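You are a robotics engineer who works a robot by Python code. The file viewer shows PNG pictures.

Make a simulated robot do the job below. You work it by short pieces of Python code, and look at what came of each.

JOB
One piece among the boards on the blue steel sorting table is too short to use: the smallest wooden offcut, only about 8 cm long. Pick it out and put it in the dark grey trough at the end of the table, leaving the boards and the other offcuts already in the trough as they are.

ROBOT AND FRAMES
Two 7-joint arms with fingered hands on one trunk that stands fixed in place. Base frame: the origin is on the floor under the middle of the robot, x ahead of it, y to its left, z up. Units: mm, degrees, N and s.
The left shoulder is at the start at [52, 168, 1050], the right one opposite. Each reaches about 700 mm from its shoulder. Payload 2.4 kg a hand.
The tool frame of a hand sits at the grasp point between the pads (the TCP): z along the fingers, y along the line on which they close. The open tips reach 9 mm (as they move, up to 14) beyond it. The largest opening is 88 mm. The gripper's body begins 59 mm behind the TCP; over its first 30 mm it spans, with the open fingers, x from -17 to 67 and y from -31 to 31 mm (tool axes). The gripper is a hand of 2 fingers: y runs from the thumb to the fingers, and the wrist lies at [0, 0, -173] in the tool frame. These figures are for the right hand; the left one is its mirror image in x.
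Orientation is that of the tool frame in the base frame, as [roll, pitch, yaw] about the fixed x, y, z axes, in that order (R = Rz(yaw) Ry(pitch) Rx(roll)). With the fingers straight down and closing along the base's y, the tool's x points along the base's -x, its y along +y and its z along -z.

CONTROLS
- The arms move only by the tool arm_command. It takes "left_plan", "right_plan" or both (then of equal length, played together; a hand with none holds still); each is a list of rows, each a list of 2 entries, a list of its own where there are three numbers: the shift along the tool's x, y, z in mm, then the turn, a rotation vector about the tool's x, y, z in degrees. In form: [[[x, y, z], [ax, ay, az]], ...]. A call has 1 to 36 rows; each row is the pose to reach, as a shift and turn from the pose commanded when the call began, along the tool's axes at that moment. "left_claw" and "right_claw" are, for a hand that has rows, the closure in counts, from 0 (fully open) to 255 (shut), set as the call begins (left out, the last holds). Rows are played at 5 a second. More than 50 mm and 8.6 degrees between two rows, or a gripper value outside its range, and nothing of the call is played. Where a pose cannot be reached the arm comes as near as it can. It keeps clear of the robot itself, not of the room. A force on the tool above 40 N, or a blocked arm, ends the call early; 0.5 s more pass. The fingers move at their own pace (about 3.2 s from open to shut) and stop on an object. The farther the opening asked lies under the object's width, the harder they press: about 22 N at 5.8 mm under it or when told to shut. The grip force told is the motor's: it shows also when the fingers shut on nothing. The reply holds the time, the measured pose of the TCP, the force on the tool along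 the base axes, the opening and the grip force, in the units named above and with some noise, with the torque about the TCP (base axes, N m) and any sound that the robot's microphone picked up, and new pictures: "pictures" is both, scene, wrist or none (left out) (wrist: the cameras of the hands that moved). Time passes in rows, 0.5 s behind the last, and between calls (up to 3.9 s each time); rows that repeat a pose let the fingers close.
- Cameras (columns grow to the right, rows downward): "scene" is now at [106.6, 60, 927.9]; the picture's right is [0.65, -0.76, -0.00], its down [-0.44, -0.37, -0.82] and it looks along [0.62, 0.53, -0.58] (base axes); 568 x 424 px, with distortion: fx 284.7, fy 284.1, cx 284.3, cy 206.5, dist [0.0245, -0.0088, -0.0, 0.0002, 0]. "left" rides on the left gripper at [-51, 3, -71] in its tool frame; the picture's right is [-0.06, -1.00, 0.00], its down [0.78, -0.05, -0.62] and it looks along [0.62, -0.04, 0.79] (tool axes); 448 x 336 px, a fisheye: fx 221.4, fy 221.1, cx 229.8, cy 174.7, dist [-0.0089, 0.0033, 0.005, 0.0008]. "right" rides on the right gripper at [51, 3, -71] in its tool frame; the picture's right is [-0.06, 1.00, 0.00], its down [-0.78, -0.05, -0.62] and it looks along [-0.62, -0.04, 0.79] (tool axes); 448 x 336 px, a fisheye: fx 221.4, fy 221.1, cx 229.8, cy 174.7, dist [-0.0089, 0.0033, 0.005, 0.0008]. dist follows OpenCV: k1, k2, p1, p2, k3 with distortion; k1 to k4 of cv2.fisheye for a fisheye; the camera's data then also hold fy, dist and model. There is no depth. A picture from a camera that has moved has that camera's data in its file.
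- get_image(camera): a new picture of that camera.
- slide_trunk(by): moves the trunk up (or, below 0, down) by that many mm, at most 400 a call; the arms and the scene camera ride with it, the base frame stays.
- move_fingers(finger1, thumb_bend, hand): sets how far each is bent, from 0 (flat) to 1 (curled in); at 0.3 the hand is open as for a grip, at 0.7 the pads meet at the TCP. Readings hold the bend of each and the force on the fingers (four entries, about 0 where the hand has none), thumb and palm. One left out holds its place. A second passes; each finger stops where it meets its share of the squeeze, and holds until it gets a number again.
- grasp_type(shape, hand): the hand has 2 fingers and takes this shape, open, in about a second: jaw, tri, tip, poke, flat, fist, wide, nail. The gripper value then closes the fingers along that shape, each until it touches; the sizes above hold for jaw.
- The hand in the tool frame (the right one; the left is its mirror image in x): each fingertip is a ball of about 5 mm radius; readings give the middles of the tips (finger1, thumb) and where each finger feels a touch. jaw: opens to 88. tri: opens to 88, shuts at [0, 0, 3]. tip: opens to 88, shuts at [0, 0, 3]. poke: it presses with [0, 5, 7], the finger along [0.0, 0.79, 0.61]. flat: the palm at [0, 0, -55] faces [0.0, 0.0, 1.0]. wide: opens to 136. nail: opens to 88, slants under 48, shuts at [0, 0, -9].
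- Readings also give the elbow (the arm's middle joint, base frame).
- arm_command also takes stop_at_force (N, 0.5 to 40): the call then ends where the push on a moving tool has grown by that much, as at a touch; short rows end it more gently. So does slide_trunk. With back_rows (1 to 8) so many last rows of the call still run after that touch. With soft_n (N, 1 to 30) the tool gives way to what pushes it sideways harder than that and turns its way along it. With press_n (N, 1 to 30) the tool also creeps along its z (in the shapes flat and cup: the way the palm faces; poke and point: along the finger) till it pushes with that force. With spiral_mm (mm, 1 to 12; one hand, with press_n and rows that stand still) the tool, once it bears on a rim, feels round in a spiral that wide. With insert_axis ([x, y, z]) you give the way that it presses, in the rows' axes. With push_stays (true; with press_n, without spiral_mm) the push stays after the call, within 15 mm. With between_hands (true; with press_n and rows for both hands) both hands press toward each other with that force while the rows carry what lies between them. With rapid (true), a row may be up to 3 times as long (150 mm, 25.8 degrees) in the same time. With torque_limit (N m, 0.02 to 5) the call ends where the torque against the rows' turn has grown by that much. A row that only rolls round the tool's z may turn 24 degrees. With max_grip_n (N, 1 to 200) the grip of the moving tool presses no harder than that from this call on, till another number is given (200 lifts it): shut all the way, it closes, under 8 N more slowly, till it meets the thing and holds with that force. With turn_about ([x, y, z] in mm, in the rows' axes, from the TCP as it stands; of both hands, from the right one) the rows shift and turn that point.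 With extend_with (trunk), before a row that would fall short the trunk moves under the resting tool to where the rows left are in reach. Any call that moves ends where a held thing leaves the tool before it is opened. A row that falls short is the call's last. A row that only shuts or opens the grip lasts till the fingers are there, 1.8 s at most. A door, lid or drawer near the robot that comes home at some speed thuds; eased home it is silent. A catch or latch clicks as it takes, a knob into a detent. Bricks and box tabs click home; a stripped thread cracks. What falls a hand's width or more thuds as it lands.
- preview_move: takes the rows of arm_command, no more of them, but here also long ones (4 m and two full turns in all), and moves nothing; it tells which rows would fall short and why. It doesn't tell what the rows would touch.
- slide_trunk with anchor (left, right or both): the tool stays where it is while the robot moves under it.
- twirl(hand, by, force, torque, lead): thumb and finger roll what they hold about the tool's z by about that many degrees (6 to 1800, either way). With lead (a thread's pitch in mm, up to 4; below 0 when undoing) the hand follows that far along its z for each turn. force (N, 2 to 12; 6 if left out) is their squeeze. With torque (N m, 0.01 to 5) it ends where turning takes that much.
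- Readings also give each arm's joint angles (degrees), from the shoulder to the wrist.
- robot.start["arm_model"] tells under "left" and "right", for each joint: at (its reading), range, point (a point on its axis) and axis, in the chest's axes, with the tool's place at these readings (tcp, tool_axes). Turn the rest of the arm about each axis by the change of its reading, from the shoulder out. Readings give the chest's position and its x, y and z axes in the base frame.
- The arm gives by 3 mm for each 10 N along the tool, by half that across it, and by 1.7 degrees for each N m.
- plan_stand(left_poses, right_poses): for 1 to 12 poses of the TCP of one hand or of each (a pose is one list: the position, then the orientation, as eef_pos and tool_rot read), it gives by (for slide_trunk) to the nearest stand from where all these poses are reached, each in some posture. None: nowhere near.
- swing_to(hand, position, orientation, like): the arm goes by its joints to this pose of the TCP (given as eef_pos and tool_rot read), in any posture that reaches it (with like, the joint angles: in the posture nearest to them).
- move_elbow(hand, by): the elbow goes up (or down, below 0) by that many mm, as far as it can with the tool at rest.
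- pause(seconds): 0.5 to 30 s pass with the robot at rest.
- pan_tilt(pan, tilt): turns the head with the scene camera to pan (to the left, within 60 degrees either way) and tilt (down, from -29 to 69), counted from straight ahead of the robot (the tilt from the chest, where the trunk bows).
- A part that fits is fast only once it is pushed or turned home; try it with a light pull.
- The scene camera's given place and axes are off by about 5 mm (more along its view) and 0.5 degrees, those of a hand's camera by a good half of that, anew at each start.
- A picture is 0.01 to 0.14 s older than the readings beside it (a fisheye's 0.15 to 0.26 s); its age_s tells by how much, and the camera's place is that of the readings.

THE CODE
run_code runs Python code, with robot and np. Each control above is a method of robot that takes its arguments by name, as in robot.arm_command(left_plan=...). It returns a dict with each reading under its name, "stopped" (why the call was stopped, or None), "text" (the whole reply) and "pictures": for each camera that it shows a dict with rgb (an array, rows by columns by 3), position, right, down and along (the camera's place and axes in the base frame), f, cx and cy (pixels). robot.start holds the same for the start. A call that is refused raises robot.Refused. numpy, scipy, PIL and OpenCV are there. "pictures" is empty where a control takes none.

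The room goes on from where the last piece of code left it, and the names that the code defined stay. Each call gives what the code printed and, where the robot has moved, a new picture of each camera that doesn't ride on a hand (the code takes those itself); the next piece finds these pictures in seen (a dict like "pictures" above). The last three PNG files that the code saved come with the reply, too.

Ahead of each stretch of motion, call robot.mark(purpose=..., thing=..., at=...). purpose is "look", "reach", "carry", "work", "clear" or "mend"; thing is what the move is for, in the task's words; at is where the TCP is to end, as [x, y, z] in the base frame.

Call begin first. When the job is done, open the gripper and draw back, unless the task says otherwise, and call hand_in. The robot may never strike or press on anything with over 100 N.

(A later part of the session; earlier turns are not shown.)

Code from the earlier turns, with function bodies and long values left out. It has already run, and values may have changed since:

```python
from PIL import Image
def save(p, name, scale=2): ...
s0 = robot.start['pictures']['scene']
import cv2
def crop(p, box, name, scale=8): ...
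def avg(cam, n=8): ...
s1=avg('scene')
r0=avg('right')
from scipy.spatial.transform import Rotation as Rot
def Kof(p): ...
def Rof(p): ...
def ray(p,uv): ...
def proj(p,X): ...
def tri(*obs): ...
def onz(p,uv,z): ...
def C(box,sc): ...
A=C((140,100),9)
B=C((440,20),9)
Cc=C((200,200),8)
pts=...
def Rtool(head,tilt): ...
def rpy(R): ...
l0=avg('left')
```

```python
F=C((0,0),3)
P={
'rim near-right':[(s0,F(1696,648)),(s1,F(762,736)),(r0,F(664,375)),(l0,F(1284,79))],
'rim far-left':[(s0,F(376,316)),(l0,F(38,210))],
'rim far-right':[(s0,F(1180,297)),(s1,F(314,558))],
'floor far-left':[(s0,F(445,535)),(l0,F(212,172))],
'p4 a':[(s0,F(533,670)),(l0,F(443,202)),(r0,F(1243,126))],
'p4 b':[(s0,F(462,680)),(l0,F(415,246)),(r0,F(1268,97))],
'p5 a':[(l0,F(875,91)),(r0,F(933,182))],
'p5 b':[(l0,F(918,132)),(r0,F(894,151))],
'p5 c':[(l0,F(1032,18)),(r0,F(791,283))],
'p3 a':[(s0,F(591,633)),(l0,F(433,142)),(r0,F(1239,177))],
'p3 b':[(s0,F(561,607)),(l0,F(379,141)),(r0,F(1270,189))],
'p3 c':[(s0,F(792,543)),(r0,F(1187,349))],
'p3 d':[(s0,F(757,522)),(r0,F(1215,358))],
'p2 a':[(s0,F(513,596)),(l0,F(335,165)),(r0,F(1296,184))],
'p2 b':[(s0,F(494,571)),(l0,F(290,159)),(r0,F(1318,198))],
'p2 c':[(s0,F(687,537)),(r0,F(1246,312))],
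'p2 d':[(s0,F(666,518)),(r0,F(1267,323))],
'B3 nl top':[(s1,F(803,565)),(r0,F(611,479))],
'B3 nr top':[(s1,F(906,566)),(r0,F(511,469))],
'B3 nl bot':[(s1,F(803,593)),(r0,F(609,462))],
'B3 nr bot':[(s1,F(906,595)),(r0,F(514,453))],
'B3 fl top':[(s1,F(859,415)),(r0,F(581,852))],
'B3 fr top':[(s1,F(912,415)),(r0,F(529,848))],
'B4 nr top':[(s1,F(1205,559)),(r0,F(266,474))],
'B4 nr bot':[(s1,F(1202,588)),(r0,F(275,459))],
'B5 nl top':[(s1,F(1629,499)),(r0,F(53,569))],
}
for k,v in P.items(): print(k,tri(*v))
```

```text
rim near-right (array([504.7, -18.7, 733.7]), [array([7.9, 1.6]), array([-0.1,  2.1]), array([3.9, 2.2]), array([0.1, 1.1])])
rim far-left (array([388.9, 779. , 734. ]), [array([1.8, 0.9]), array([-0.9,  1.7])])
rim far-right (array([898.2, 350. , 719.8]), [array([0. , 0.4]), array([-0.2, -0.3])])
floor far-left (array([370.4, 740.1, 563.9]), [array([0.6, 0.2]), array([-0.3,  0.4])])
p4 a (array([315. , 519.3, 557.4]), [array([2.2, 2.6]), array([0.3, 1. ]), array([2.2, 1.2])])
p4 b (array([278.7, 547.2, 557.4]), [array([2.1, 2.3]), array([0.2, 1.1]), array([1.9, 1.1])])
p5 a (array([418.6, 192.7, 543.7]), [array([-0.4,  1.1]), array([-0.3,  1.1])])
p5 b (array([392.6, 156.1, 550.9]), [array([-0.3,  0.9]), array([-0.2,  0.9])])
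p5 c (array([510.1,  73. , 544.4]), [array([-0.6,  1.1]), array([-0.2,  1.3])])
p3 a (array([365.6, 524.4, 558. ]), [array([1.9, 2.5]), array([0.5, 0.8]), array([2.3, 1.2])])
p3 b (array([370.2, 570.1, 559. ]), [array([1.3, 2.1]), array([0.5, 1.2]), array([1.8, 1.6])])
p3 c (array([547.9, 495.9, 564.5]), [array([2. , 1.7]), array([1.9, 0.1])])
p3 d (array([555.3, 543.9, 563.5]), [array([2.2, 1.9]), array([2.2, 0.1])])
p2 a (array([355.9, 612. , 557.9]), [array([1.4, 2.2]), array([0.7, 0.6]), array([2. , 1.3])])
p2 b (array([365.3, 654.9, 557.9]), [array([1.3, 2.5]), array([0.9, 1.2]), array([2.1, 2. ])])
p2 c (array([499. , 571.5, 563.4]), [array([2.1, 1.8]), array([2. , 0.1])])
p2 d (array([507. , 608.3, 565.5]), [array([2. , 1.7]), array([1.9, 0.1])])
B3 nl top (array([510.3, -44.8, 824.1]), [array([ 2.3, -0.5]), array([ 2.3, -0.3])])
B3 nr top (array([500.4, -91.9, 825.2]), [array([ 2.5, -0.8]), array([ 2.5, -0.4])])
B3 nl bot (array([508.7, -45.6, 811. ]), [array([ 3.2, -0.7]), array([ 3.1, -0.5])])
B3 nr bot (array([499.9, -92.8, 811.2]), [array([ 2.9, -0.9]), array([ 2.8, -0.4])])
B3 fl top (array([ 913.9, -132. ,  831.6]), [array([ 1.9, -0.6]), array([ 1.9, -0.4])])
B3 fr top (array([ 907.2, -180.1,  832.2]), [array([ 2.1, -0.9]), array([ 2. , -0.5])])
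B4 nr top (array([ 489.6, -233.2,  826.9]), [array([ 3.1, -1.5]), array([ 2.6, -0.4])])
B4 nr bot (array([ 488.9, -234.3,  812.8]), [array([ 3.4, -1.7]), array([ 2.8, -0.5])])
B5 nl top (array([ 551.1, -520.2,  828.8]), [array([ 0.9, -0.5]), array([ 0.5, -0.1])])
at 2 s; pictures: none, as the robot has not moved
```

```python
from scipy.optimize import least_squares
for k,(a,b,c) in pts.items(): P[k]=[(s1,a),(s0,b),(r0,c)]
s0['cam']='scene';s1['cam']='scene';r0['cam']='right';l0['cam']='left'
def corr(p,e):
    R=Rof(p); q=dict(p); q['position']=np.array(p['position'])+R@e[:3]
    R2=R@Rot.from_rotvec(np.radians(e[3:6])).as_matrix()
    q['right'],q['down'],q['along']=R2.T
    return q
def bundle(P,groups,extra=None,sig=0.5):
    names=list(P); X0=np.array([tri(*P[n])[0] for n in names])
    gk=list(groups)
    g0=[np.mean([X0[names.index(n)][2] for n in groups[g]]) for g in gk]
    cams=['scene','right','left']
    pri=np.array([[5,5,8,.5,.5,.5],[3,3,4,.3,.3,.3],[3,3,4,.3,.3,.3]])
    imgs={}
    for i,n in enumerate(names):
        for p,uv in P[n]: imgs.setdefault(id(p),[p,[],[]]); imgs[id(p)][1].append(i); imgs[id(p)][2].append(uv)
    def res(x):
        E=x[:18].reshape(3,6); G=x[18:18+len(gk)]; X=x[18+len(gk):].reshape(-1,3)
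        r=[(E/pri).ravel()]
        for p,ii,uv in imgs.values():
            r.append(((proj(corr(p,E[cams.index(p['cam'])]),X[ii])-np.array(uv))/sig).ravel())
        for g,z in zip(gk,G): r.append(np.array([(X[names.index(n)][2]-z)/0.7 for n in groups[g]]))
        if extra: r.append(extra(dict(zip(names,X))))
        return np.concatenate(r)
    s=least_squares(res,np.r_[np.zeros(18),g0,X0.ravel()],loss='soft_l1',x_scale='jac')
    x=s.x; E=dict(zip(cams,x[:18].reshape(3,6))); X=dict(zip(names,x[18+len(gk):].reshape(-1,3)))
    print({k:v.round(2) for k,v in E.items()}); print(dict(zip(gk,x[18:18+len(gk)].round(1))))
    for n in names: print(n,X[n].round(1),[tuple(float(v) for v in (proj(corr(p,E[p['cam']]),X[n])[0]-uv).round(1)) for p,uv in P[n]])
    return E,X
groups={'top':['off near-left top','off near-right top','off far-left top','B3 nl top','B3 nr top','B3 fl top','B3 fr top','B4 nr top'],
'table':['off near-left bot','off near-right bot','b2 right bot','B3 nl bot','B3 nr bot','B4 nr bot'],
'tp':[k for k in P if k[0]=='p'],'rim':['rim near-right','rim far-left','rim far-right']}
E,X=bundle(P,groups)
```

```text
{'scene': array([ 2.17,  1.03, -4.15, -0.43,  0.43,  0.15]), 'right': array([ 2.76,  2.05,  1.02, -0.14,  0.24,  0.08]), 'left': array([ 0.31,  0.36,  2.51, -0.07,  0.1 ,  0.2 ])}
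{'top': np.float64(816.6), 'table': np.float64(801.8), 'tp': np.float64(558.4), 'rim': np.float64(731.5)}
rim near-right [504.7 -21.6 731.6] [(0.1, 0.1), (-1.2, 0.1), (-0.3, -0.0), (0.2, -0.2)]
rim far-left [389.7 772.6 731.5] [(0.4, 0.2), (-0.2, 0.4)]
rim far-right [840.8 317.6 731.5] [(0.2, 0.4), (-0.3, -0.3)]
floor far-left [371.4 736.3 559.5] [(-0.7, -0.1), (0.3, -0.7)]
p4 a [315.8 516.9 558.3] [(0.4, 0.1), (-0.1, 0.2), (0.3, -0.1)]
p4 b [279.6 544.8 558.3] [(0.4, -0.1), (-0.2, 0.4), (-0.0, -0.2)]
p5 a [418.  193.7 558.3] [(0.1, 0.3), (0.1, 0.3)]
p5 b [392.9 157.8 558.6] [(-0.6, -0.2), (-0.7, -0.2)]
p5 c [507.2  76.9 558.3] [(-0.0, 0.3), (0.0, 0.3)]
p3 a [366.4 522.2 558.4] [(0.1, 0.2), (0.0, -0.2), (0.3, -0.1)]
p3 b [371.6 568.  558.5] [(-0.4, 0.1), (0.1, -0.0), (-0.3, 0.4)]
p3 c [554.9 499.8 558.4] [(-0.1, -0.2), (-0.3, -0.0)]
p3 d [561.8 547.8 558.3] [(0.1, -0.1), (0.1, -0.1)]
p2 a [357.  609.2 558.4] [(-0.3, 0.0), (0.2, -0.3), (0.1, 0.0)]
p2 b [367.3 652.1 558.4] [(-0.2, 0.2), (0.3, 0.0), (0.2, 1.1)]
p2 c [504.8 575.8 558.3] [(0.1, -0.2), (0.0, -0.2)]
p2 d [514.3 615.3 558.4] [(-0.1, -0.0), (-0.1, 0.0)]
B3 nl top [519.3 -46.5 816.5] [(-0.5, -0.1), (-0.5, -0.0)]
B3 nr top [509.7 -95.7 816.6] [(-0.3, 0.0), (-0.3, 0.0)]
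B3 nl bot [518.7 -47.5 801.9] [(0.4, 0.0), (0.4, 0.0)]
B3 nr bot [509.4 -96.6 801.8] [(0.1, -0.0), (0.2, -0.0)]
B3 fl top [ 958.2 -142.3  816.6] [(0.0, -0.0), (0.0, -0.0)]
B3 fr top [ 952.7 -194.2  816.6] [(0.3, -0.1), (0.3, -0.1)]
B4 nr top [ 499.4 -244.   816.6] [(0.2, -0.1), (0.3, -0.0)]
B4 nr bot [ 498.8 -244.9  801.8] [(0.3, -0.2), (0.7, -0.1)]
B5 nl top [ 563.3 -549.8  818.3] [(-0.2, 0.2), (-2.2, 0.1)]
off near-left top [714.8 134.7 816.6] [(0.3, 0.2), (0.0, -0.1), (0.4, 0.0)]
off near-right top [726.3  86.6 816.7] [(-0.1, -0.2), (0.0, 0.3), (-0.0, 0.0)]
off near-left bot [716.9 134.7 801.6] [(0.3, -0.1), (-0.2, -0.4), (-0.0, -0.2)]
off near-right bot [728.6  86.8 802. ] [(0.2, -0.1), (-0.4, 0.0), (-0.4, -0.0)]
off far-left top [793.5 155.4 816.8] [(-0.1, 0.5), (0.0, -0.1), (-0.0, 0.1)]
b1 left top [777.6 132.2 834. ] [(0.2, 0.1), (0.1, -0.0), (0.5, 0.0)]
b1 right top [760.9  89.2 832.9] [(-0.2, 0.3), (0.3, 0.0), (0.2, 0.1)]
b1 left bot [782.2 133.8 818.8] [(0.1, 0.0), (-0.2, -0.2), (-0.1, -0.1)]
b1 right bot [765.3  89.6 817.8] [(-0.0, -0.0), (-0.3, -0.2), (-1.1, -0.1)]
b2 left top [779.1  74.4 819.3] [(0.1, 0.1), (0.1, 0.0), (0.4, 0.0)]
b2 right top [762.4  29.7 816.8] [(-0.1, -0.1), (0.2, 0.2), (0.3, 0.1)]
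b2 right bot [768.   30.2 801.9] [(0.0, -0.0), (-0.2, -0.1), (-0.4, -0.0)]
at 2 s; pictures: none, as the robot has not moved
```

```python
import time
def stand(poses,hand='left'):
    r=robot.plan_stand(**{hand+'_poses':[[float(v) for v in p]+rpy(R) for p,R in poses]})
    return r['by']
u=np.array([np.cos(np.radians(14)),np.sin(np.radians(14)),0])
ne=np.array([722,110.7,810.])
t0=time.time()
for head in [14,5]:
  for t in [55,60,65,70,75,80,90]:
    print(head,t,[(d,stand([(ne+u*d,Rtool(head,t))])) for d in [0,8,14,20,28,36]], round(time.time()-t0))
```

```text
14 55 [(0, None), (8, None), (14, None), (20, None), (28, None), (36, None)] 1
14 60 [(0, -200.0), (8, None), (14, None), (20, None), (28, None), (36, None)] 1
14 65 [(0, -200.0), (8, -200.0), (14, None), (20, None), (28, None), (36, None)] 2
14 70 [(0, -200.0), (8, -200.0), (14, -200.0), (20, None), (28, None), (36, None)] 3
14 75 [(0, -200.0), (8, -200.0), (14, -200.0), (20, -200.0), (28, None), (36, None)] 3
14 80 [(0, -200.0), (8, -200.0), (14, -200.0), (20, -200.0), (28, None), (36, None)] 5
code8:11: UserWarning: Gimbal lock detected. Setting third angle to zero since it is not possible to uniquely determine all angles.
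  print(head,t,[(d,stand([(ne+u*d,Rtool(head,t))])) for d in [0,8,14,20,28,36]], round(time.time()-t0))
14 90 [(0, -200.0), (8, -200.0), (14, -200.0), (20, -200.0), (28, None), (36, None)] 6
5 55 [(0, -200.0), (8, None), (14, None), (20, None), (28, None), (36, None)] 7
5 60 [(0, -200.0), (8, -200.0), (14, None), (20, None), (28, None), (36, None)] 8
5 65 [(0, -200.0), (8, -200.0), (14, -200.0), (20, None), (28, None), (36, None)] 9
5 70 [(0, -200.0), (8, -200.0), (14, -200.0), (20, -200.0), (28, None), (36, None)] 10
5 75 [(0, -200.0), (8, -200.0), (14, -200.0), (20, -200.0), (28, -200.0), (36, None)] 11
5 80 [(0, -200.0), (8, -200.0), (14, -200.0), (20, -200.0), (28, -200.0), (36, None)] 11
5 90 [(0, -200.0), (8, -200.0), (14, -200.0), (20, -200.0), (28, -200.0), (36, -200.0)] 12
at 2 s; pictures: scene
```

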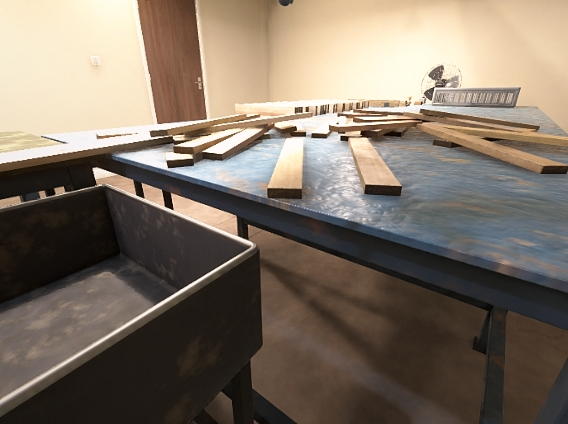

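```python
import warnings; warnings.filterwarnings('ignore')
for z in [1400,1250,1150,1050,1000,950,900,850,800,770,720,650]:
    lo,hi=600,850; b=None
    for i in range(8):
        m=(lo+hi)/2; by=stand([([m,167,z],Rtool(0,88))])
        if by is None: hi=m
        else: lo=m;b=by
    print(z,round(lo),b)
r0c=corr(r0,E['right']); s1c=corr(s1,E['scene']); s0c=corr(s0,E['scene']); l0c=corr(l0,E['left'])
print('edge',[onz(s1c,F(*q),801.5) for q in [(335,461),(800,592),(1150,690),(1700,843)]])
print('edge r',[onz(r0c,F(*q),801.5) for q in [(90,95),(400,325),(700,520),(970,715)]])
print('b1',[onz(r0c,Cc(*q),833) for q in [(642,420),(780,440),(265,790),(420,765)]])
print('cross',[onz(r0c,Cc(*q),817) for q in [(768,618),(520,680),(85,745)]],[onz(s1c,A(*q),801.5) for q in [(1168,348),(305,405)]])
print('floor corners',[onz(l0c,F(*q),543) for q in [(558,472),(212,172),(1115,58)]],onz(s0c,F(1138,502),543),onz(s1c,F(360,763),543))
```

```text
1400 690 300.0
1250 698 200.0
1150 709 0.0
1050 728 -100.0
1000 736 -100.0
950 750 -200.0
900 759 -200.0
850 762 -200.0
800 761 -200.0
770 757 -200.0
720 747 -200.0
650 725 -200.0
edge [array([873.6, 298.7, 801.5]), array([521.6, -45.7, 801.5]), array([ 397.7, -167.5,  801.5]), array([ 289.3, -274.6,  801.5])]
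edge r [array([ 265. , -297.5,  801.5]), array([ 432.4, -140.3,  801.5]), array([559.2,  -3.8, 801.5]), array([768.4, 201.3, 801.5])]
b1 [array([760.1,  88.7, 833. ]), array([779. , 131.5, 833. ]), array([1047. ,  -28.9,  833. ]), array([1023.8,   33.1,  833. ])]
cross [array([941.1, 160.1, 817. ]), array([978. ,  70.7, 817. ]), array([1033.2, -101.1,  817. ])] [array([1052. , -103.2,  801.5]), array([975.3, 175.3, 801.5])]
floor corners [array([ 51.2, 435. , 543. ]), array([368.4, 750.9, 543. ]), array([501.7, -14.3, 543. ])] [841.5 315.7 543. ] [834.9 319.3 543. ]
at 2 s; pictures: scene
```

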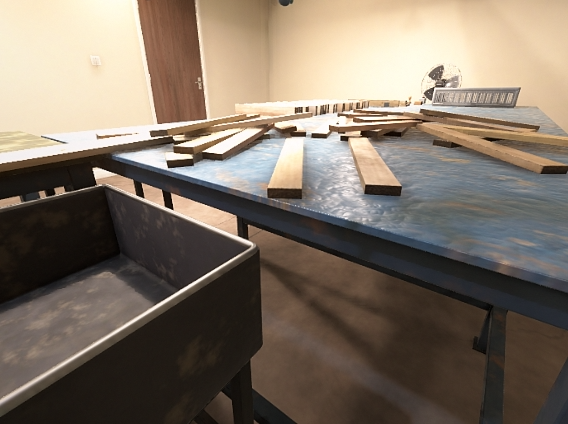

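```python
def Rm(r): return Rot.from_euler('xyz',r,degrees=True).as_matrix()
cmd={'left':(np.array([360.,328.4,1000.]),Rm([-179.9,-0.1,180])),'right':(np.array([386.8,-2.6,1014.1]),Rm([-179.9,-0.1,180]))}
def rows(hand,poses):
    p0,R0=cmd[hand]
    return [[[float(v) for v in R0.T@(np.array(p)-p0)],[float(v) for v in Rot.from_matrix(R0.T@R).as_rotvec(degrees=True)]] for p,R in poses]
for x in [700,715,725,735,745,760]:
    r=robot.preview_move(left_plan=rows('left',[([x,167,1045],Rtool(0,88))]))
    print(x,r['text'])
r=robot.preview_move(left_plan=rows('left',[([742,116,810],Rtool(14,65))])); print(r)
```

```text
700 every row is in reach
left fingertips at the last pose, as now bent (base frame): [[702.0, 214.0, 1046.0], [702.0, 115.0, 1046.0]]
715 every row is in reach
left fingertips at the last pose, as now bent (base frame): [[717.0, 214.0, 1046.0], [717.0, 115.0, 1046.0]]
725 every row is in reach
left fingertips at the last pose, as now bent (base frame): [[727.0, 214.0, 1046.0], [727.0, 115.0, 1046.0]]
735 every row is in reach
left fingertips at the last pose, as now bent (base frame): [[737.0, 214.0, 1046.0], [737.0, 115.0, 1046.0]]
745 every row is in reach
left fingertips at the last pose, as now bent (base frame): [[747.0, 214.0, 1046.0], [747.0, 115.0, 1046.0]]
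760 left hand would fall short: row 1 (row 1: the arm is stretched; short by 14.0 mm and 3.0 degrees; no clear posture reaches the last pose from here; with extend_with the robot looks for a place from which the rows are in reach)
left fingertips at the last pose, as now bent (base frame): [[762.0, 214.0, 1046.0], [762.0, 115.0, 1046.0]]
{'stopped': None, 'text': 'left hand would fall short: row 1 (row 1: the arm is stretched; short by 53.0 mm and 8.0 degrees; the last pose is in reach with the trunk moved by -150.0 mm; with extend_with the robot looks for a place from which the rows are in reach)\nleft fingertips at the last pose, as now bent (base frame): [[732.0, 162.0, 810.0], [756.0, 66.0, 810.0]]', 'left hand would fall short': 'row 1 (row 1: the arm is stretched; short by 53.0 mm and 8.0 degrees; the last pose is in reach with the trunk moved by -150.0 mm; with extend_with the robot looks for a place from which the rows are in reach)', 'left fingertips at the last pose, as now bent (base frame)': [[732.0, 162.0, 810.0], [756.0, 66.0, 810.0]], 'pictures': {}}
at 2 s; pictures: scene
```

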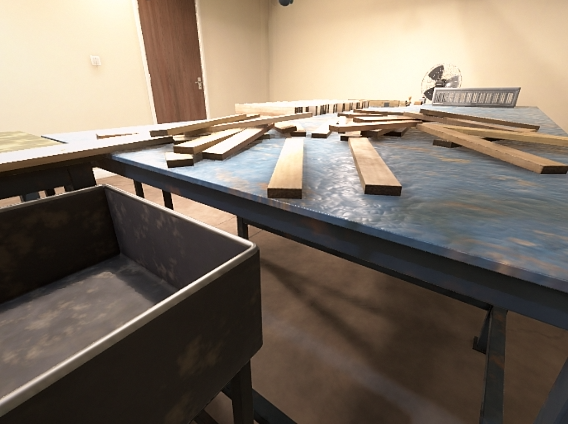

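```python
AM=robot.start['arm_model']
def fk(hand,q,chest):
    m=AM[hand]; R=np.eye(3); t=np.zeros(3); J=[]
    for i in range(7):
        a=np.array(m['axis'][i]); a=a/np.linalg.norm(a); p=np.array(m['point'][i])
        J.append(R@p+t)
        Ri=Rot.from_rotvec(a*np.radians(q[i]-m['at'][i])).as_matrix()
        t=R@(p-Ri@p)+t; R=R@Ri
    cp,cR=chest
    return cp+cR@(R@np.array(m['tcp'])+t), cR@R@np.array(m['tool_axes']).T, [cp+cR@j for j in J]
ch0=(np.array(robot.start['chest position']),np.array(robot.start['chest axes']).T)
print(fk('left',robot.start['left_joint angles'],ch0))
ch1=(np.array([77,0.7,850]),Rot.from_euler('y',16.5,degrees=True).as_matrix())
def swivel(J,hand):
    S,El,W=J[1],J[3],J[5]; a=(W-S)/np.linalg.norm(W-S); up=np.array([0,0,1.])-a[2]*a; up/=np.linalg.norm(up); out=np.cross(up,a)*(1 if hand=='left' else -1)
    return np.degrees(np.arctan2((El-S)@up,(El-S)@out))
def ik(hand,p,R,chest,q0,sw):
    def res(q):
        P_,R_,J=fk(hand,q,chest)
        return np.r_[P_-p,Rot.from_matrix(R_@R.T).as_rotvec(degrees=True)*3,(swivel(J,hand)-sw)*0.5]
    s=least_squares(res,q0); return s.x,fk(hand,s.x,chest)[2][3],s.cost
for sw in [-30,0,30,60]:
    q=np.array(robot.start['left_joint angles'])
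    for p,R,ch in [([460,240,1050],Rtool(7,32),ch0),([560,150,1110],Rtool(14,65),ch0),([560,150,910],Rtool(14,65),ch1),([680,100,835],Rtool(14,65),ch1),([742,116,810],Rtool(14,65),ch1),([680,140,812],Rtool(14,65),ch1),([580,300,820],Rtool(25,65),ch1),([570,320,690],Rtool(25,65),ch1),([570,320,552],Rtool(25,65),ch1)]:
        q,el,c=ik('left',np.array(p,float),R,ch,q,sw); print(sw,p,q.round(0),el.round(0),round(c,2))
print(swivel(fk('left',robot.start['left_joint angles'],ch0)[2],'left'),swivel(fk('right',robot.start['right_joint angles'],ch0)[2],'right'))
```

```text
(array([ 356.23564836,  324.66945107, 1002.3194157 ]), array([[-9.99949221e-01, -2.82543082e-04,  1.36517064e-03],
       [-1.98257620e-04,  1.00000268e+00, -2.91480358e-04],
       [-1.36421043e-03, -2.87030809e-04, -9.99951679e-01]]), [array([  50.99   ,  102.99708, 1050.17508]), array([  51.00300297,  167.09722   , 1050.1844851 ]), array([  73.88633237,  244.88234932, 1051.11100503]), array([ 150.90079006,  419.34575686, 1065.65910075]), array([ 225.41368113,  405.3375307 , 1102.93266312]), array([ 355.96918179,  324.73157827, 1175.43848594]), array([ 356.08056251,  324.71653418, 1120.45249305])])
-30 [460, 240, 1050] [  89.   53.  -46.  106.   67. -108.  137.] [ 231.  371. 1043.] 0.0
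-30 [560, 150, 1110] [ 91.  30. -51.  97.  25. -96. 143.] [ 296.  284. 1039.] 0.0
-30 [560, 150, 910] [  98.   33.  -49.  109.   27. -104.  146.] [331. 297. 831.] 0.0
-30 [680, 100, 835] [ 96.  16. -58.  72.  15. -79. 146.] [357. 220. 814.] 0.0
-30 [742, 116, 810] [101.   7. -59.  41.  16. -58. 142.] [364. 175. 833.] 0.0
-30 [680, 140, 812] [ 92.  23. -57.  77.  15. -75. 145.] [346. 251. 797.] 0.0
-30 [580, 300, 820] [ 77.  52. -40. 107.  21. -86. 145.] [261. 369. 777.] 0.0
-30 [570, 320, 690] [ 50.  51. -31. 106.   6. -70. 151.] [212. 369. 708.] 0.0
-30 [570, 320, 552] [ 39.  42. -35.  89. -14. -52. 164.] [194. 338. 660.] 0.0
0 [460, 240, 1050] [129.  60. -99. 107.  85. -84. 143.] [ 187.  388. 1130.] 0.0
0 [560, 150, 1110] [115.  38. -86.  97.  44. -83. 162.] [ 269.  312. 1122.] 0.0
0 [560, 150, 910] [126.  42. -85. 109.  46. -89. 166.] [298. 329. 921.] 0.0
0 [680, 100, 835] [113.  21. -88.  72.  34. -71. 163.] [352. 239. 879.] 0.0
0 [742, 116, 810] [110.   9. -89.  41.  37. -53. 153.] [363. 184. 865.] 0.0
0 [680, 140, 812] [111.  28. -89.  77.  33. -67. 164.] [343. 271. 867.] 0.0
0 [580, 300, 820] [116.  61. -93. 107.  34. -74. 167.] [244. 391. 871.] 0.0
0 [570, 320, 690] [ 86.  64. -82. 106.  13. -66. 177.] [227. 399. 801.] 0.0
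0 [570, 320, 552] [ 64.  54. -77.  89.  -8. -56. 190.] [230. 370. 728.] 0.0
30 [460, 240, 1050] [ 162.   47. -146.  107.  103.  -59.  141.] [ 153.  356. 1217.] 0.0
30 [560, 150, 1110] [ 141.   33. -122.   97.   58.  -64.  178.] [ 236.  294. 1204.] 0.0
30 [560, 150, 910] [ 155.   37. -123.  109.   59.  -69.  181.] [ 255.  310. 1010.] 0.0
30 [680, 100, 835] [ 131.   17. -119.   72.   52.  -58.  178.] [339. 224. 944.] 0.0
30 [742, 116, 810] [ 120.    7. -119.   41.   59.  -45.  163.] [359. 176. 897.] 0.0
30 [680, 140, 812] [ 130.   24. -122.   77.   47.  -55.  181.] [334. 253. 936.] 0.0
30 [580, 300, 820] [ 153.   50. -143.  107.   42.  -59.  189.] [236. 364. 966.] 0.0
30 [570, 320, 690] [ 130.   56. -140.  106.   18.  -59.  204.] [254. 380. 894.] 0.0
30 [570, 320, 552] [  96.   50. -125.   89.   -2.  -58.  216.] [278. 360. 797.] 0.0
60 [460, 240, 1050] [ 173.   26. -171.  107.  129.  -37.  127.] [ 138.  282. 1281.] 0.0
60 [560, 150, 1110] [ 157.   17. -150.   97.   70.  -43.  190.] [ 204.  233. 1265.] 0.0
60 [560, 150, 910] [ 173.   20. -150.  109.   69.  -46.  194.] [ 215.  244. 1075.] 0.0
60 [680, 100, 835] [ 143.    6. -146.   72.   68.  -43.  190.] [322. 179. 991.] 0.0
60 [742, 116, 810] [ 127.    0. -148.   41.   83.  -35.  168.] [353. 153. 921.] 0.0
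60 [680, 140, 812] [ 143.   11. -150.   77.   60.  -39.  196.] [322. 203. 987.] 0.0
60 [580, 300, 820] [ 165.   29. -170.  107.   44.  -41.  212.] [ 240.  293. 1036.] 0.0
60 [570, 320, 690] [ 144.   35. -169.  106.   18.  -52.  233.] [288. 316. 962.] 0.0
60 [570, 320, 552] [ 113.   34. -159.   89.    6.  -57.  242.] [323. 310. 846.] 0.0
-17.321440603393135 -16.16899467485411
at 2 s; pictures: none, as the robot has not moved
```

```python
rim=np.array([[504.7,-21.6,731.5],[841,317,731.5],[388,771,731.5],[51,433,731.5]])
rimpts=np.concatenate([np.linspace(rim[i],rim[(i+1)%4],130) for i in range(4)])
def segd(a,b,Q):
    d=b-a; t=np.clip((Q-a)@d/(d@d),0,1); return np.linalg.norm(Q-a-t[:,None]*d,axis=1).min()
pieces=[((405.5,176),(519.5,95)),((369,545),(558,524)),((298,531),(192,394))]
pp=np.concatenate([np.linspace(np.r_[a,551],np.r_[b,551],30) for a,b in pieces])
lim=np.array(AM['left']['range'])
def ev(p,h,t,sw,ch,q0):
    R=Rtool(h,t); p=np.array(p,float)
    q,el,c=ik('left',p,R,ch,q0,sw); J=fk('left',q,ch)[2]
    uu=np.array([np.cos(np.radians(h)),np.sin(np.radians(h)),0])
    return q,c,segd(J[1],J[3],rimpts),segd(J[3],J[5],rimpts),segd(J[5],p,rimpts),min(segd(J[5],p,pp),segd(p,p+uu*60,pp))
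wrap=lambda a:(a+180)%360-180
out=[]
for t in [62,45,30]:
  for W in [(400,400),(440,360),(470,300),(400,320),(350,380),(420,450)]:
    for h in [-40,-20,0,20,40,60,80]:
      for sw in [20,45,70]:
        R=Rtool(h,t); p=np.r_[np.array(W)+173*R[:2,2],552]
        q,c,d1,d2,d3,d4=ev(p,h,t,sw,ch1,np.array([96,50,-125,89,-2,-58,216.]))
        for fl in [0,1]:
            qq=q.copy()
            if fl: qq[4]+=180;qq[5]*=-1;qq[6]+=180
            qq=wrap(qq); m=np.minimum(qq-lim[:,0],lim[:,1]-qq).min()
            if m>5 and d1>75 and d4>75 and c<1: print(t,W,h,sw,p.round(0),qq.round(0),np.round([d1,d2,d3,d4]))
```

```text
. 402. 552.] [  91.   64. -106.   80.   35.  -33.  167.] [ 86. 122. 226. 114.]
45 (440, 360) 20 20 [555. 402. 552.] [  91.   64. -106.   80. -145.   33.  -13.] [ 86. 122. 226. 114.]
45 (470, 300) -40 20 [564. 221. 552.] [  95.   54. -110.   79.  120.  -18.   50.] [ 86. 129. 210. 125.]
45 (470, 300) -40 20 [564. 221. 552.] [  95.   54. -110.   79.  -60.   18. -130.] [ 86. 129. 210. 125.]
45 (470, 300) -20 20 [585. 258. 552.] [  95.   54. -110.   79.   71.  -16.  112.] [ 86. 129. 210. 165.]
45 (470, 300) -20 20 [585. 258. 552.] [  95.   54. -110.   79. -109.   16.  -68.] [ 86. 129. 210. 165.]
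45 (470, 300) 0 20 [592. 300. 552.] [  95.   54. -110.   79.   41.  -26.  154.] [ 86. 129. 210. 182.]
45 (470, 300) 0 20 [592. 300. 552.] [  95.   54. -110.   79. -139.   26.  -26.] [ 86. 129. 210. 182.]
45 (470, 300) 20 20 [585. 342. 552.] [  95.   54. -110.   79. -146.   39.   -6.] [ 86. 129. 210. 180.]
45 (470, 300) 40 20 [564. 379. 552.] [  95.   54. -110.   79. -146.   53.    8.] [ 86. 129. 210. 119.]
45 (400, 320) -40 20 [494. 241. 552.] [  92.   69. -109.   98.  101.  -15.   64.] [ 90. 120. 177. 100.]
45 (400, 320) -40 20 [494. 241. 552.] [  92.   69. -109.   98.  -79.   15. -116.] [ 90. 120. 177. 100.]
45 (400, 320) -20 20 [515. 278. 552.] [  92.   69. -109.   98.   48.  -17.  129.] [ 90. 120. 177. 142.]
45 (400, 320) -20 20 [515. 278. 552.] [  92.   69. -109.   98. -132.   17.  -51.] [ 90. 120. 177. 142.]
45 (400, 320) 0 20 [522. 320. 552.] [  92.   69. -109.   98.   27.  -29.  163.] [ 90. 120. 177. 166.]
45 (400, 320) 0 20 [522. 320. 552.] [  92.   69. -109.   98. -153.   29.  -17.] [ 90. 120. 177. 166.]
45 (400, 320) 20 20 [515. 362. 552.] [  92.   69. -109.   98. -156.   43.   -0.] [ 90. 120. 177. 142.]
45 (400, 320) 40 20 [494. 399. 552.] [  92.   69. -109.   98. -154.   57.   13.] [ 90. 120. 177.  88.]
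45 (350, 380) -40 20 [444. 301. 552.] [  69.   82.  -85.  100.  -60.   20. -143.] [ 87.  99. 183. 120.]
45 (350, 380) -40 20 [444. 301. 552.] [ 69.  82. -85. 100. 120. -20.  37.] [ 87.  99. 183. 120.]
45 (350, 380) -40 45 [444. 301. 552.] [-47. 110.  14. 100.  24.  12. 145.] [128. 137. 183. 120.]
45 (350, 380) -40 45 [444. 301. 552.] [ -47.  110.   14.  100. -156.  -12.  -35.] [128. 137. 183. 120.]
45 (350, 380) -20 20 [465. 338. 552.] [  69.   82.  -85.  100. -106.   14.  -85.] [ 87.  99. 183. 173.]
45 (350, 380) -20 20 [465. 338. 552.] [ 69.  82. -85. 100.  74. -14.  95.] [ 87.  99. 183. 173.]
45 (350, 380) 20 20 [465. 422. 552.] [  69.   82.  -85.  100. -157.   35.   -9.] [ 87.  99. 183.  85.]
45 (420, 450) -40 20 [514. 371. 552.] [ 82.  69. -95.  66. 146. -38.  10.] [ 79. 110. 212. 137.]
45 (420, 450) -20 20 [535. 408. 552.] [  82.   69.  -95.   66.  -44.   24. -147.] [ 79. 110. 210. 115.]
45 (420, 450) -20 20 [535. 408. 552.] [ 82.  69. -95.  66. 136. -24.  33.] [ 79. 110. 210. 115.]
30 (400, 400) -40 20 [466. 344. 552.] [  96.   76. -108.   88.  110.  -37.   48.] [ 97. 123. 226. 168.]
30 (400, 400) -40 20 [466. 344. 552.] [  96.   76. -108.   88.  -70.   37. -132.] [ 97. 123. 226. 168.]
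30 (400, 400) -20 20 [481. 370. 552.] [  96.   76. -108.   88.  -85.   32. -101.] [ 97. 123. 226. 160.]
30 (400, 400) -20 20 [481. 370. 552.] [  96.   76. -108.   88.   95.  -32.   79.] [ 97. 123. 226. 160.]
30 (400, 400) 0 20 [486. 400. 552.] [  96.   76. -108.   88.   76.  -33.  112.] [ 97. 123. 226. 125.]
30 (400, 400) 0 20 [486. 400. 552.] [  96.   76. -108.   88. -104.   33.  -68.] [ 97. 123. 226. 125.]
30 (400, 400) 20 20 [481. 430. 552.] [  96.   76. -108.   88.   62.  -39.  140.] [ 97. 123. 226.  76.]
30 (400, 400) 20 20 [481. 430. 552.] [  96.   76. -108.   88. -118.   39.  -40.] [ 97. 123. 226.  76.]
30 (440, 360) -40 20 [506. 304. 552.] [  99.   66. -111.   84.  108.  -35.   56.] [ 97. 134. 226. 158.]
30 (440, 360) -40 20 [506. 304. 552.] [  99.   66. -111.   84.  -72.   35. -124.] [ 97. 134. 226. 158.]
30 (440, 360) -20 20 [521. 330. 552.] [  99.   66. -111.   84.  -89.   32.  -92.] [ 97. 134. 226. 191.]
30 (440, 360) -20 20 [521. 330. 552.] [  99.   66. -111.   84.   91.  -32.   88.] [ 97. 134. 226. 191.]
30 (440, 360) 0 20 [526. 360. 552.] [  99.   66. -111.   84.   73.  -34.  120.] [ 97. 134. 226. 164.]
30 (440, 360) 0 20 [526. 360. 552.] [  99.   66. -111.   84. -107.   34.  -60.] [ 97. 134. 226. 164.]
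30 (440, 360) 20 20 [521. 390. 552.] [  99.   66. -111.   84.   61.  -41.  147.] [ 97. 134. 226. 116.]
30 (440, 360) 20 20 [521. 390. 552.] [  99.   66. -111.   84. -119.   41.  -33.] [ 97. 134. 226. 116.]
30 (470, 300) -40 20 [536. 244. 552.] [ 101.   56. -113.   83.  -79.   33. -110.] [ 98. 140. 205. 127.]
30 (470, 300) -40 20 [536. 244. 552.] [ 101.   56. -113.   83.  101.  -33.   70.] [ 98. 140. 205. 127.]
30 (470, 300) -20 20 [551. 270. 552.] [ 101.   56. -113.   83.   83.  -33.  103.] [ 98. 140. 205. 160.]
30 (470, 300) -20 20 [551. 270. 552.] [ 101.   56. -113.   83.  -97.   33.  -77.] [ 98. 140. 205. 160.]
30 (470, 300) 0 20 [556. 300. 552.] [ 101.   56. -113.   83.   68.  -37.  133.] [ 98. 140. 205. 179.]
30 (470, 300) 0 20 [556. 300. 552.] [ 101.   56. -113.   83. -112.   37.  -47.] [ 98. 140. 205. 179.]
30 (470, 300) 20 20 [551. 330. 552.] [ 101.   56. -113.   83.   59.  -45.  157.] [ 98. 140. 205. 181.]
30 (470, 300) 20 20 [551. 330. 552.] [ 101.   56. -113.   83. -121.   45.  -23.] [ 98. 140. 205. 181.]
30 (470, 300) 40 20 [536. 356. 552.] [ 101.   56. -113.   83. -124.   55.   -4.] [ 98. 140. 205. 132.]
30 (470, 300) 60 20 [513. 375. 552.] [ 101.   56. -113.   83. -123.   65.   13.] [ 98. 140. 205.  98.]
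30 (470, 300) 80 20 [485. 385. 552.] [ 101.   56. -113.   83.   60.  -74. -151.] [ 98. 140. 205.  86.]
30 (470, 300) 80 20 [485. 385. 552.] [ 101.   56. -113.   83. -120.   74.   29.] [ 98. 140. 205.  86.]
30 (400, 320) -20 20 [481. 290. 552.] [ 102.   71. -116.  101.   70.  -32.  111.] [102. 129. 170. 136.]
30 (400, 320) -20 20 [481. 290. 552.] [ 102.   71. -116.  101. -110.   32.  -69.] [102. 129. 170. 136.]
30 (400, 320) 0 20 [486. 320. 552.] [ 102.   71. -116.  101.   56.  -38.  140.] [102. 129. 170. 160.]
30 (400, 320) 0 20 [486. 320. 552.] [ 102.   71. -116.  101. -124.   38.  -40.] [102. 129. 170. 160.]
30 (400, 320) 20 20 [481. 350. 552.] [ 102.   71. -116.  101.   49.  -47.  163.] [102. 129. 170. 155.]
30 (400, 320) 20 20 [481. 350. 552.] [ 102.   71. -116.  101. -131.   47.  -17.] [102. 129. 170. 155.]
30 (400, 320) 40 20 [466. 376. 552.] [ 102.   71. -116.  101. -133.   57.    1.] [102. 129. 170. 114.]
30 (400, 320) 60 20 [443. 395. 552.] [ 102.   71. -116.  101.   49.  -67. -162.] [102. 129. 170.  86.]
30 (400, 320) 60 20 [443. 395. 552.] [ 102.   71. -116.  101. -131.   67.   18.] [102. 129. 170.  86.]
30 (350, 380) -40 20 [416. 324. 552.] [  93.   85. -107.  104.  -82.   33. -120.] [100. 111. 177. 124.]
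30 (350, 380) -40 20 [416. 324. 552.] [  93.   85. -107.  104.   98.  -33.   60.] [100. 111. 177. 124.]
30 (350, 380) -20 20 [431. 350. 552.] [  93.   85. -107.  104.   79.  -31.   93.] [100. 111. 177. 173.]
30 (350, 380) -20 20 [431. 350. 552.] [  93.   85. -107.  104. -101.   31.  -87.] [100. 111. 177. 173.]
30 (350, 380) 0 20 [436. 380. 552.] [  93.   85. -107.  104.   62.  -34.  125.] [100. 111. 177. 150.]
30 (350, 380) 0 20 [436. 380. 552.] [  93.   85. -107.  104. -118.   34.  -55.] [100. 111. 177. 150.]
30 (350, 380) 20 20 [431. 410. 552.] [  93.   85. -107.  104.   51.  -42.  151.] [100. 111. 177. 101.]
30 (350, 380) 20 20 [431. 410. 552.] [  93.   85. -107.  104. -129.   42.  -29.] [100. 111. 177. 101.]
30 (350, 380) 20 45 [431. 410. 552.] [ -34.  112.    4.  104. -135.   26.   -5.] [141. 145. 177. 101.]
30 (420, 450) -40 20 [486. 394. 552.] [  91.   72. -102.   71.  -57.   44. -149.] [ 92. 121. 206. 131.]
30 (420, 450) -40 20 [486. 394. 552.] [  91.   72. -102.   71.  123.  -44.   31.] [ 92. 121. 206. 131.]
30 (420, 450) -20 20 [501. 420. 552.] [  91.   72. -102.   71.  -67.   37. -124.] [ 92. 121. 205. 108.]
30 (420, 450) -20 20 [501. 420. 552.] [  91.   72. -102.   71.  113.  -37.   56.] [ 92. 121. 205. 108.]
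at 2 s; pictures: none, as the robot has not moved
```

```python
from scipy.spatial.transform import Slerp
def ease(n): 
    s=np.arange(1,n+1)/n; return 0.5*s+0.5*(3*s**2-2*s**3)
def line(a,b,n):
    sl=Slerp([0,1],Rot.from_matrix([a[1],b[1]]))
    return [(np.array(a[0])*(1-s)+np.array(b[0])*s, sl(min(s,1)).as_matrix()) for s in ease(n)]
def show(r,hands=('left',)):
    print('stopped',r['stopped'],'clock',r['clock'],'chest',r['chest position'],r['chest axes'][0])
    for h in hands: print({k[len(h)+1:]:r[k] for k in r if k.startswith(h+'_')})
    print([l for l in r['text'].split('\n') if not l.startswith(('left_','right_','clock','chest'))])
def go(**kw):
    a={}
    for h in ['left','right']:
        if h in kw:
            ps=kw.pop(h); a[h]=ps; kw[h+'_plan']=rows(h,ps)
    r=robot.arm_command(**kw)
    for h,ps in a.items():
        cmd[h]=ps[-1] if not r['stopped'] else (np.array(r[h+'_eef_pos']),Rm(r[h+'_tool_rot']))
    return r
L=line(cmd['left'],([600,120,1100],Rtool(14,63)),11)
Rr=line(cmd['right'],([390,-85,1134],Rtool(25,5)),11)
pv=robot.preview_move(left_plan=rows('left',L),right_plan=rows('right',Rr)); print(pv['text'])
if 'every row is in reach' in pv['text']:
    robot.mark(purpose="reach", thing="smallest wooden offcut", at=[600,120,1100])
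    r=go(left=L,right=Rr,left_claw=40,pictures='wrist'); show(r,('left','right'))
    l1=avg('left',4); r1=avg('right',4); l1['cam']='left'; r1['cam']='right'
    save(l1,'l1.png',3); save(r1,'r1.png',3)
```

```text
every row is in reach
left fingertips at the last pose, as now bent (base frame): [[590.0, 166.0, 1100.0], [614.0, 70.0, 1100.0]]
right fingertips at the last pose, as now bent (base frame): [[368.0, -41.0, 1130.0], [409.0, -130.0, 1131.0]]
stopped None clock 4.8 chest [35.3, -0.4, 1052.4] [0.9914, 0.0, -0.1305]
{'eef_pos': [599.1, 118.4, 1099.6], 'tool_rot': [-180.0, 63.1, -165.8], 'force': [-0.7, 0.4, -0.8], 'wrist_torque': [0.0, -0.02, 0.0], 'finger_gap': 73.4, 'finger_force': 0.2, 'shape': 'jaw', 'bend': [0.36, 0.37], 'finger forces': [0.0, 0.0, 0.0, 0.0, 0.0, 0.0], 'fingertips': [[-0.1, 42.1, 2.8], [0.2, -42.7, 2.1]], 'joint angles': [106.2, 27.3, -75.6, 84.4, 37.1, -84.4, 155.6], 'elbow': [301.8, 267.7, 1095.1]}
{'eef_pos': [386.7, -85.2, 1134.3], 'tool_rot': [179.6, 4.9, -154.9], 'force': [-0.5, -0.2, -0.2], 'wrist_torque': [-0.01, 0.0, 0.0], 'finger_gap': 87.8, 'finger_force': 0.1, 'shape': 'jaw', 'bend': [0.3, 0.3], 'finger forces': [0.0, 0.1, 0.1, 0.0, 0.0, 0.0], 'fingertips': [[0.5, 49.0, 4.0], [0.4, -49.8, 2.8]], 'joint angles': [135.3, 30.8, -88.2, 86.5, 120.0, -107.6, -53.4], 'elbow': [243.3, -281.2, 1201.9]}
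["left joints allow a turn about the tool's z of: [350.0, -80.0]", "right joints allow a turn about the tool's z of: [250.0, -120.0]", 'trunk travel left (down, up): [-281.0, 569.0]', 'head pan, tilt: [-8.0, 22.0]']
at 5 s; pictures: scene, l1.png, r1.png
```

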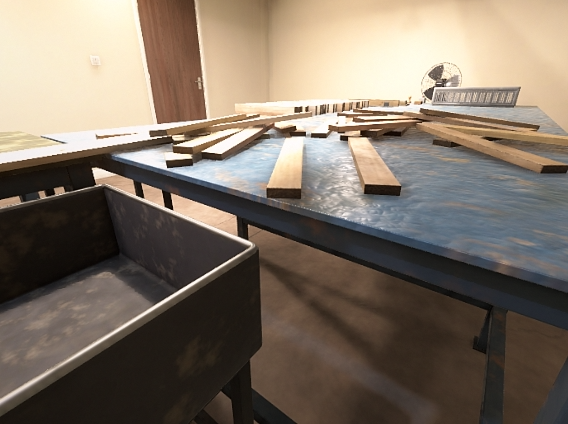

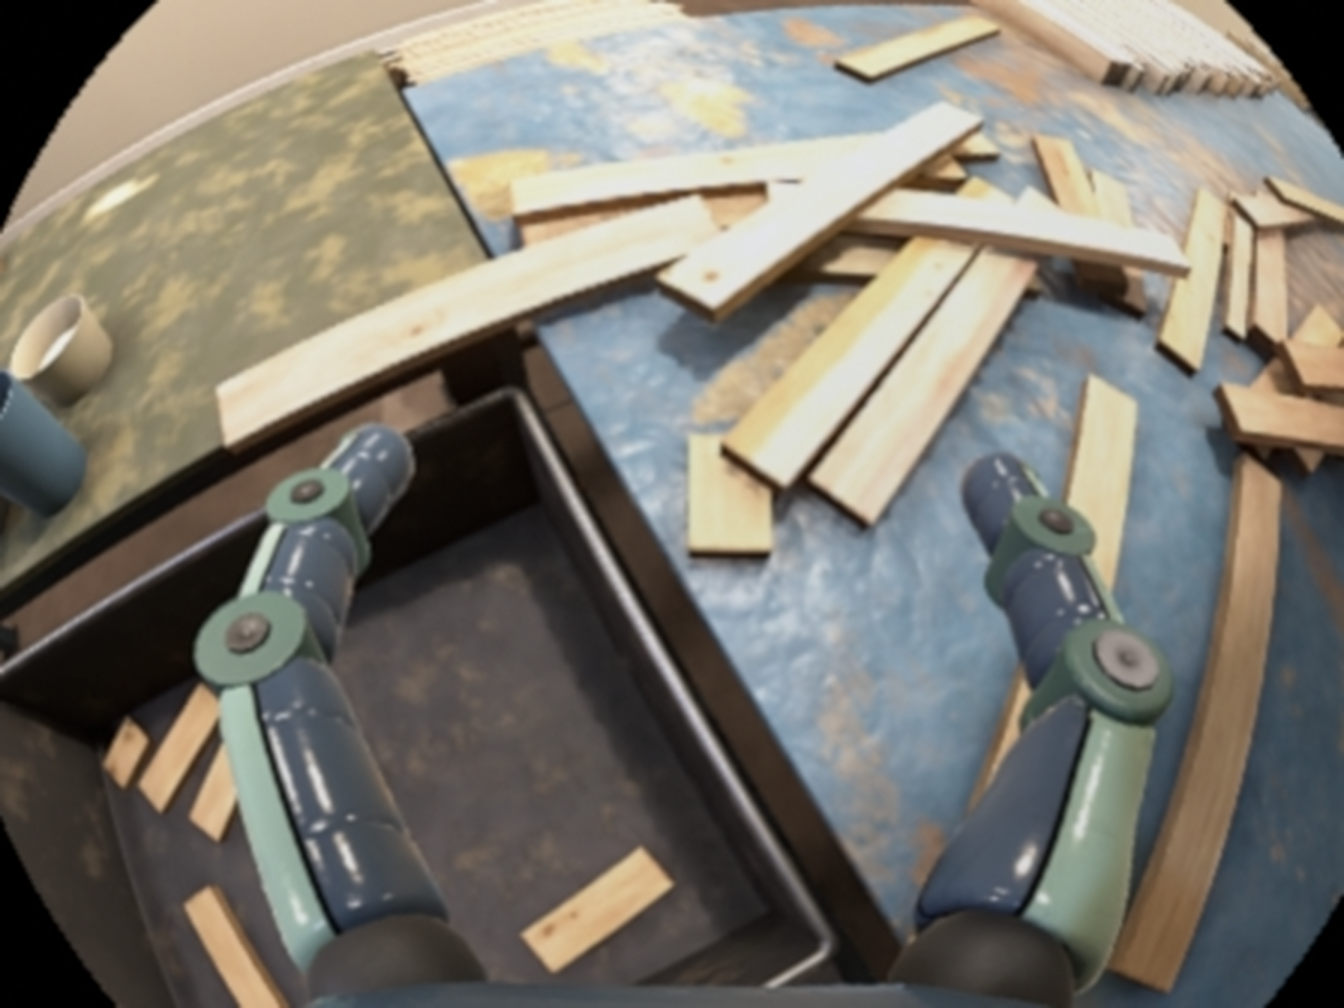

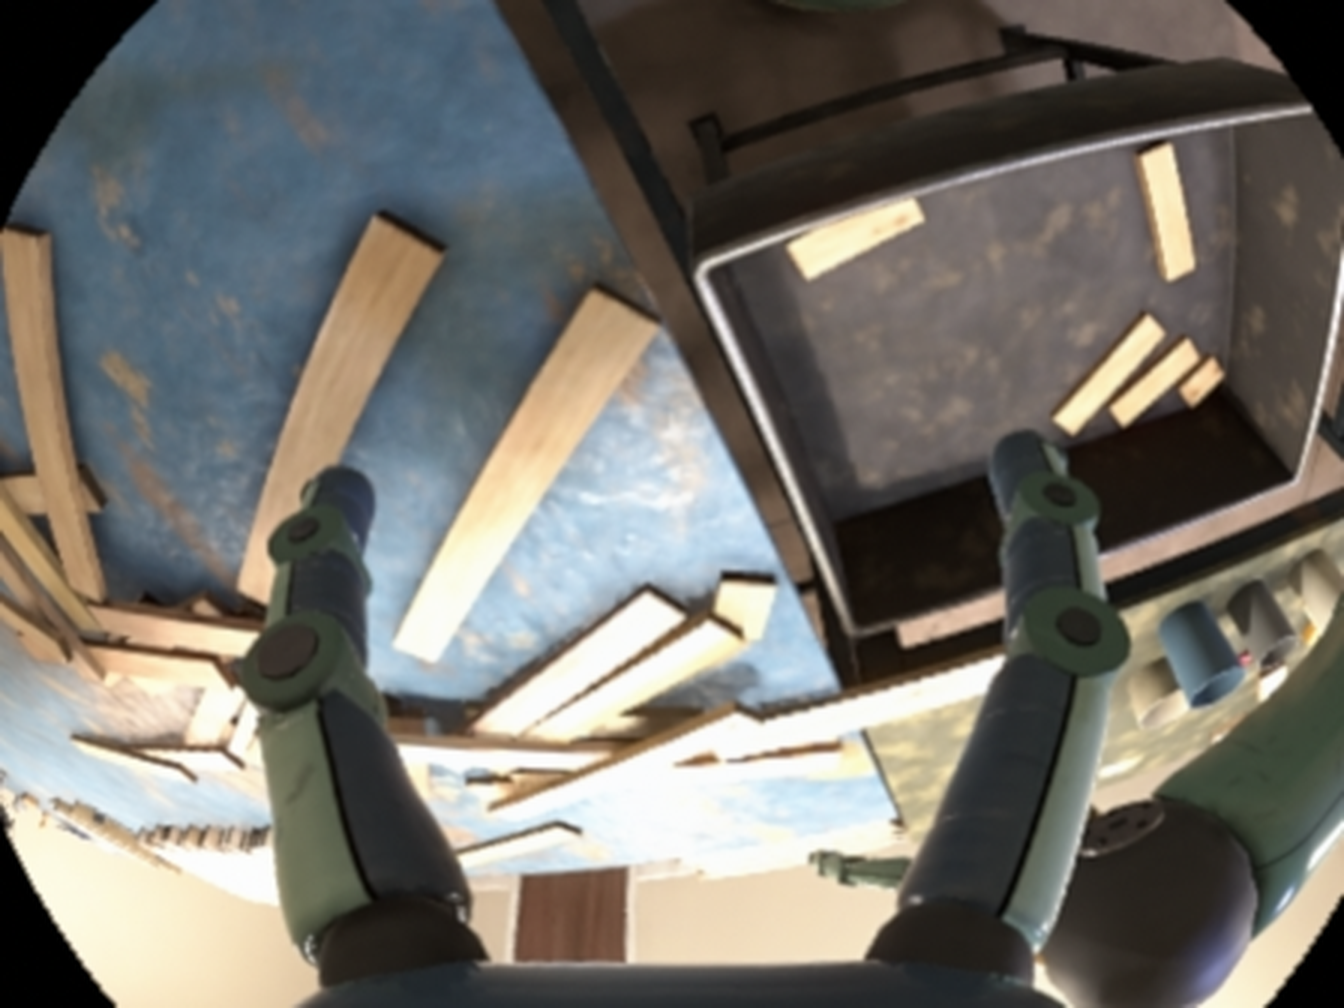

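```python
l1c=corr(l1,E['left'])
print([onz(l1c,F(*q),817) for q in [(689,550),(770,553),(689,434)]],[onz(l1c,F(*q),833) for q in [(720,444),(786,485),(975,178),(1013,198)]])
robot.mark(purpose="reach", thing="smallest wooden offcut", at=[600,120,900])
r=robot.slide_trunk(by=-200); show(r,('left','right'))
l2=avg('left',4); r2=avg('right',4); l2['cam']='left'; r2['cam']='right'
save(l2,'l2.png',3); save(r2,'r2.png',3)
```

```text
[array([709.7, 133.3, 817. ]), array([721.7,  87. , 817. ]), array([787.1, 155. , 817. ])] [array([775.6, 133.1, 833. ]), array([760. ,  88.4, 833. ]), array([1168.1,  -33. ,  833. ]), array([1155.9,  -74. ,  833. ])]
stopped None clock 7.7 chest [77.8, -0.7, 850.0] [0.9538, 0.0002, -0.3005]
{'eef_pos': [596.9, 117.1, 902.2], 'tool_rot': [-179.9, 63.1, -166.0], 'force': [-0.2, 0.2, 0.3], 'wrist_torque': [0.01, 0.01, 0.02], 'finger_gap': 73.4, 'finger_force': 0.0, 'shape': 'jaw', 'bend': [0.36, 0.37], 'finger forces': [0.0, 0.0, 0.0, 0.0, 0.0, 0.0], 'fingertips': [[-0.1, 42.1, 2.8], [0.2, -42.7, 2.1]], 'joint angles': [87.2, 7.9, -26.8, 97.0, -0.9, -105.4, 121.8], 'elbow': [355.2, 193.6, 776.2]}
{'eef_pos': [387.2, -85.9, 935.7], 'tool_rot': [179.6, 5.0, -154.9], 'force': [-0.5, 0.4, -0.5], 'wrist_torque': [-0.02, -0.02, 0.0], 'finger_gap': 87.8, 'finger_force': 0.1, 'shape': 'jaw', 'bend': [0.3, 0.3], 'finger forces': [0.0, 0.0, 0.1, 0.0, 0.0, 0.0], 'fingertips': [[0.5, 49.0, 4.0], [0.4, -49.8, 2.8]], 'joint angles': [138.0, 32.9, -72.0, 96.1, 119.0, -115.3, -40.7], 'elbow': [296.4, -293.4, 974.4]}
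['trunk travel left (down, up): [-81.0, 769.0]', 'head pan, tilt: [-8.0, 22.0]']
at 8 s; pictures: scene, l2.png, r2.png
```

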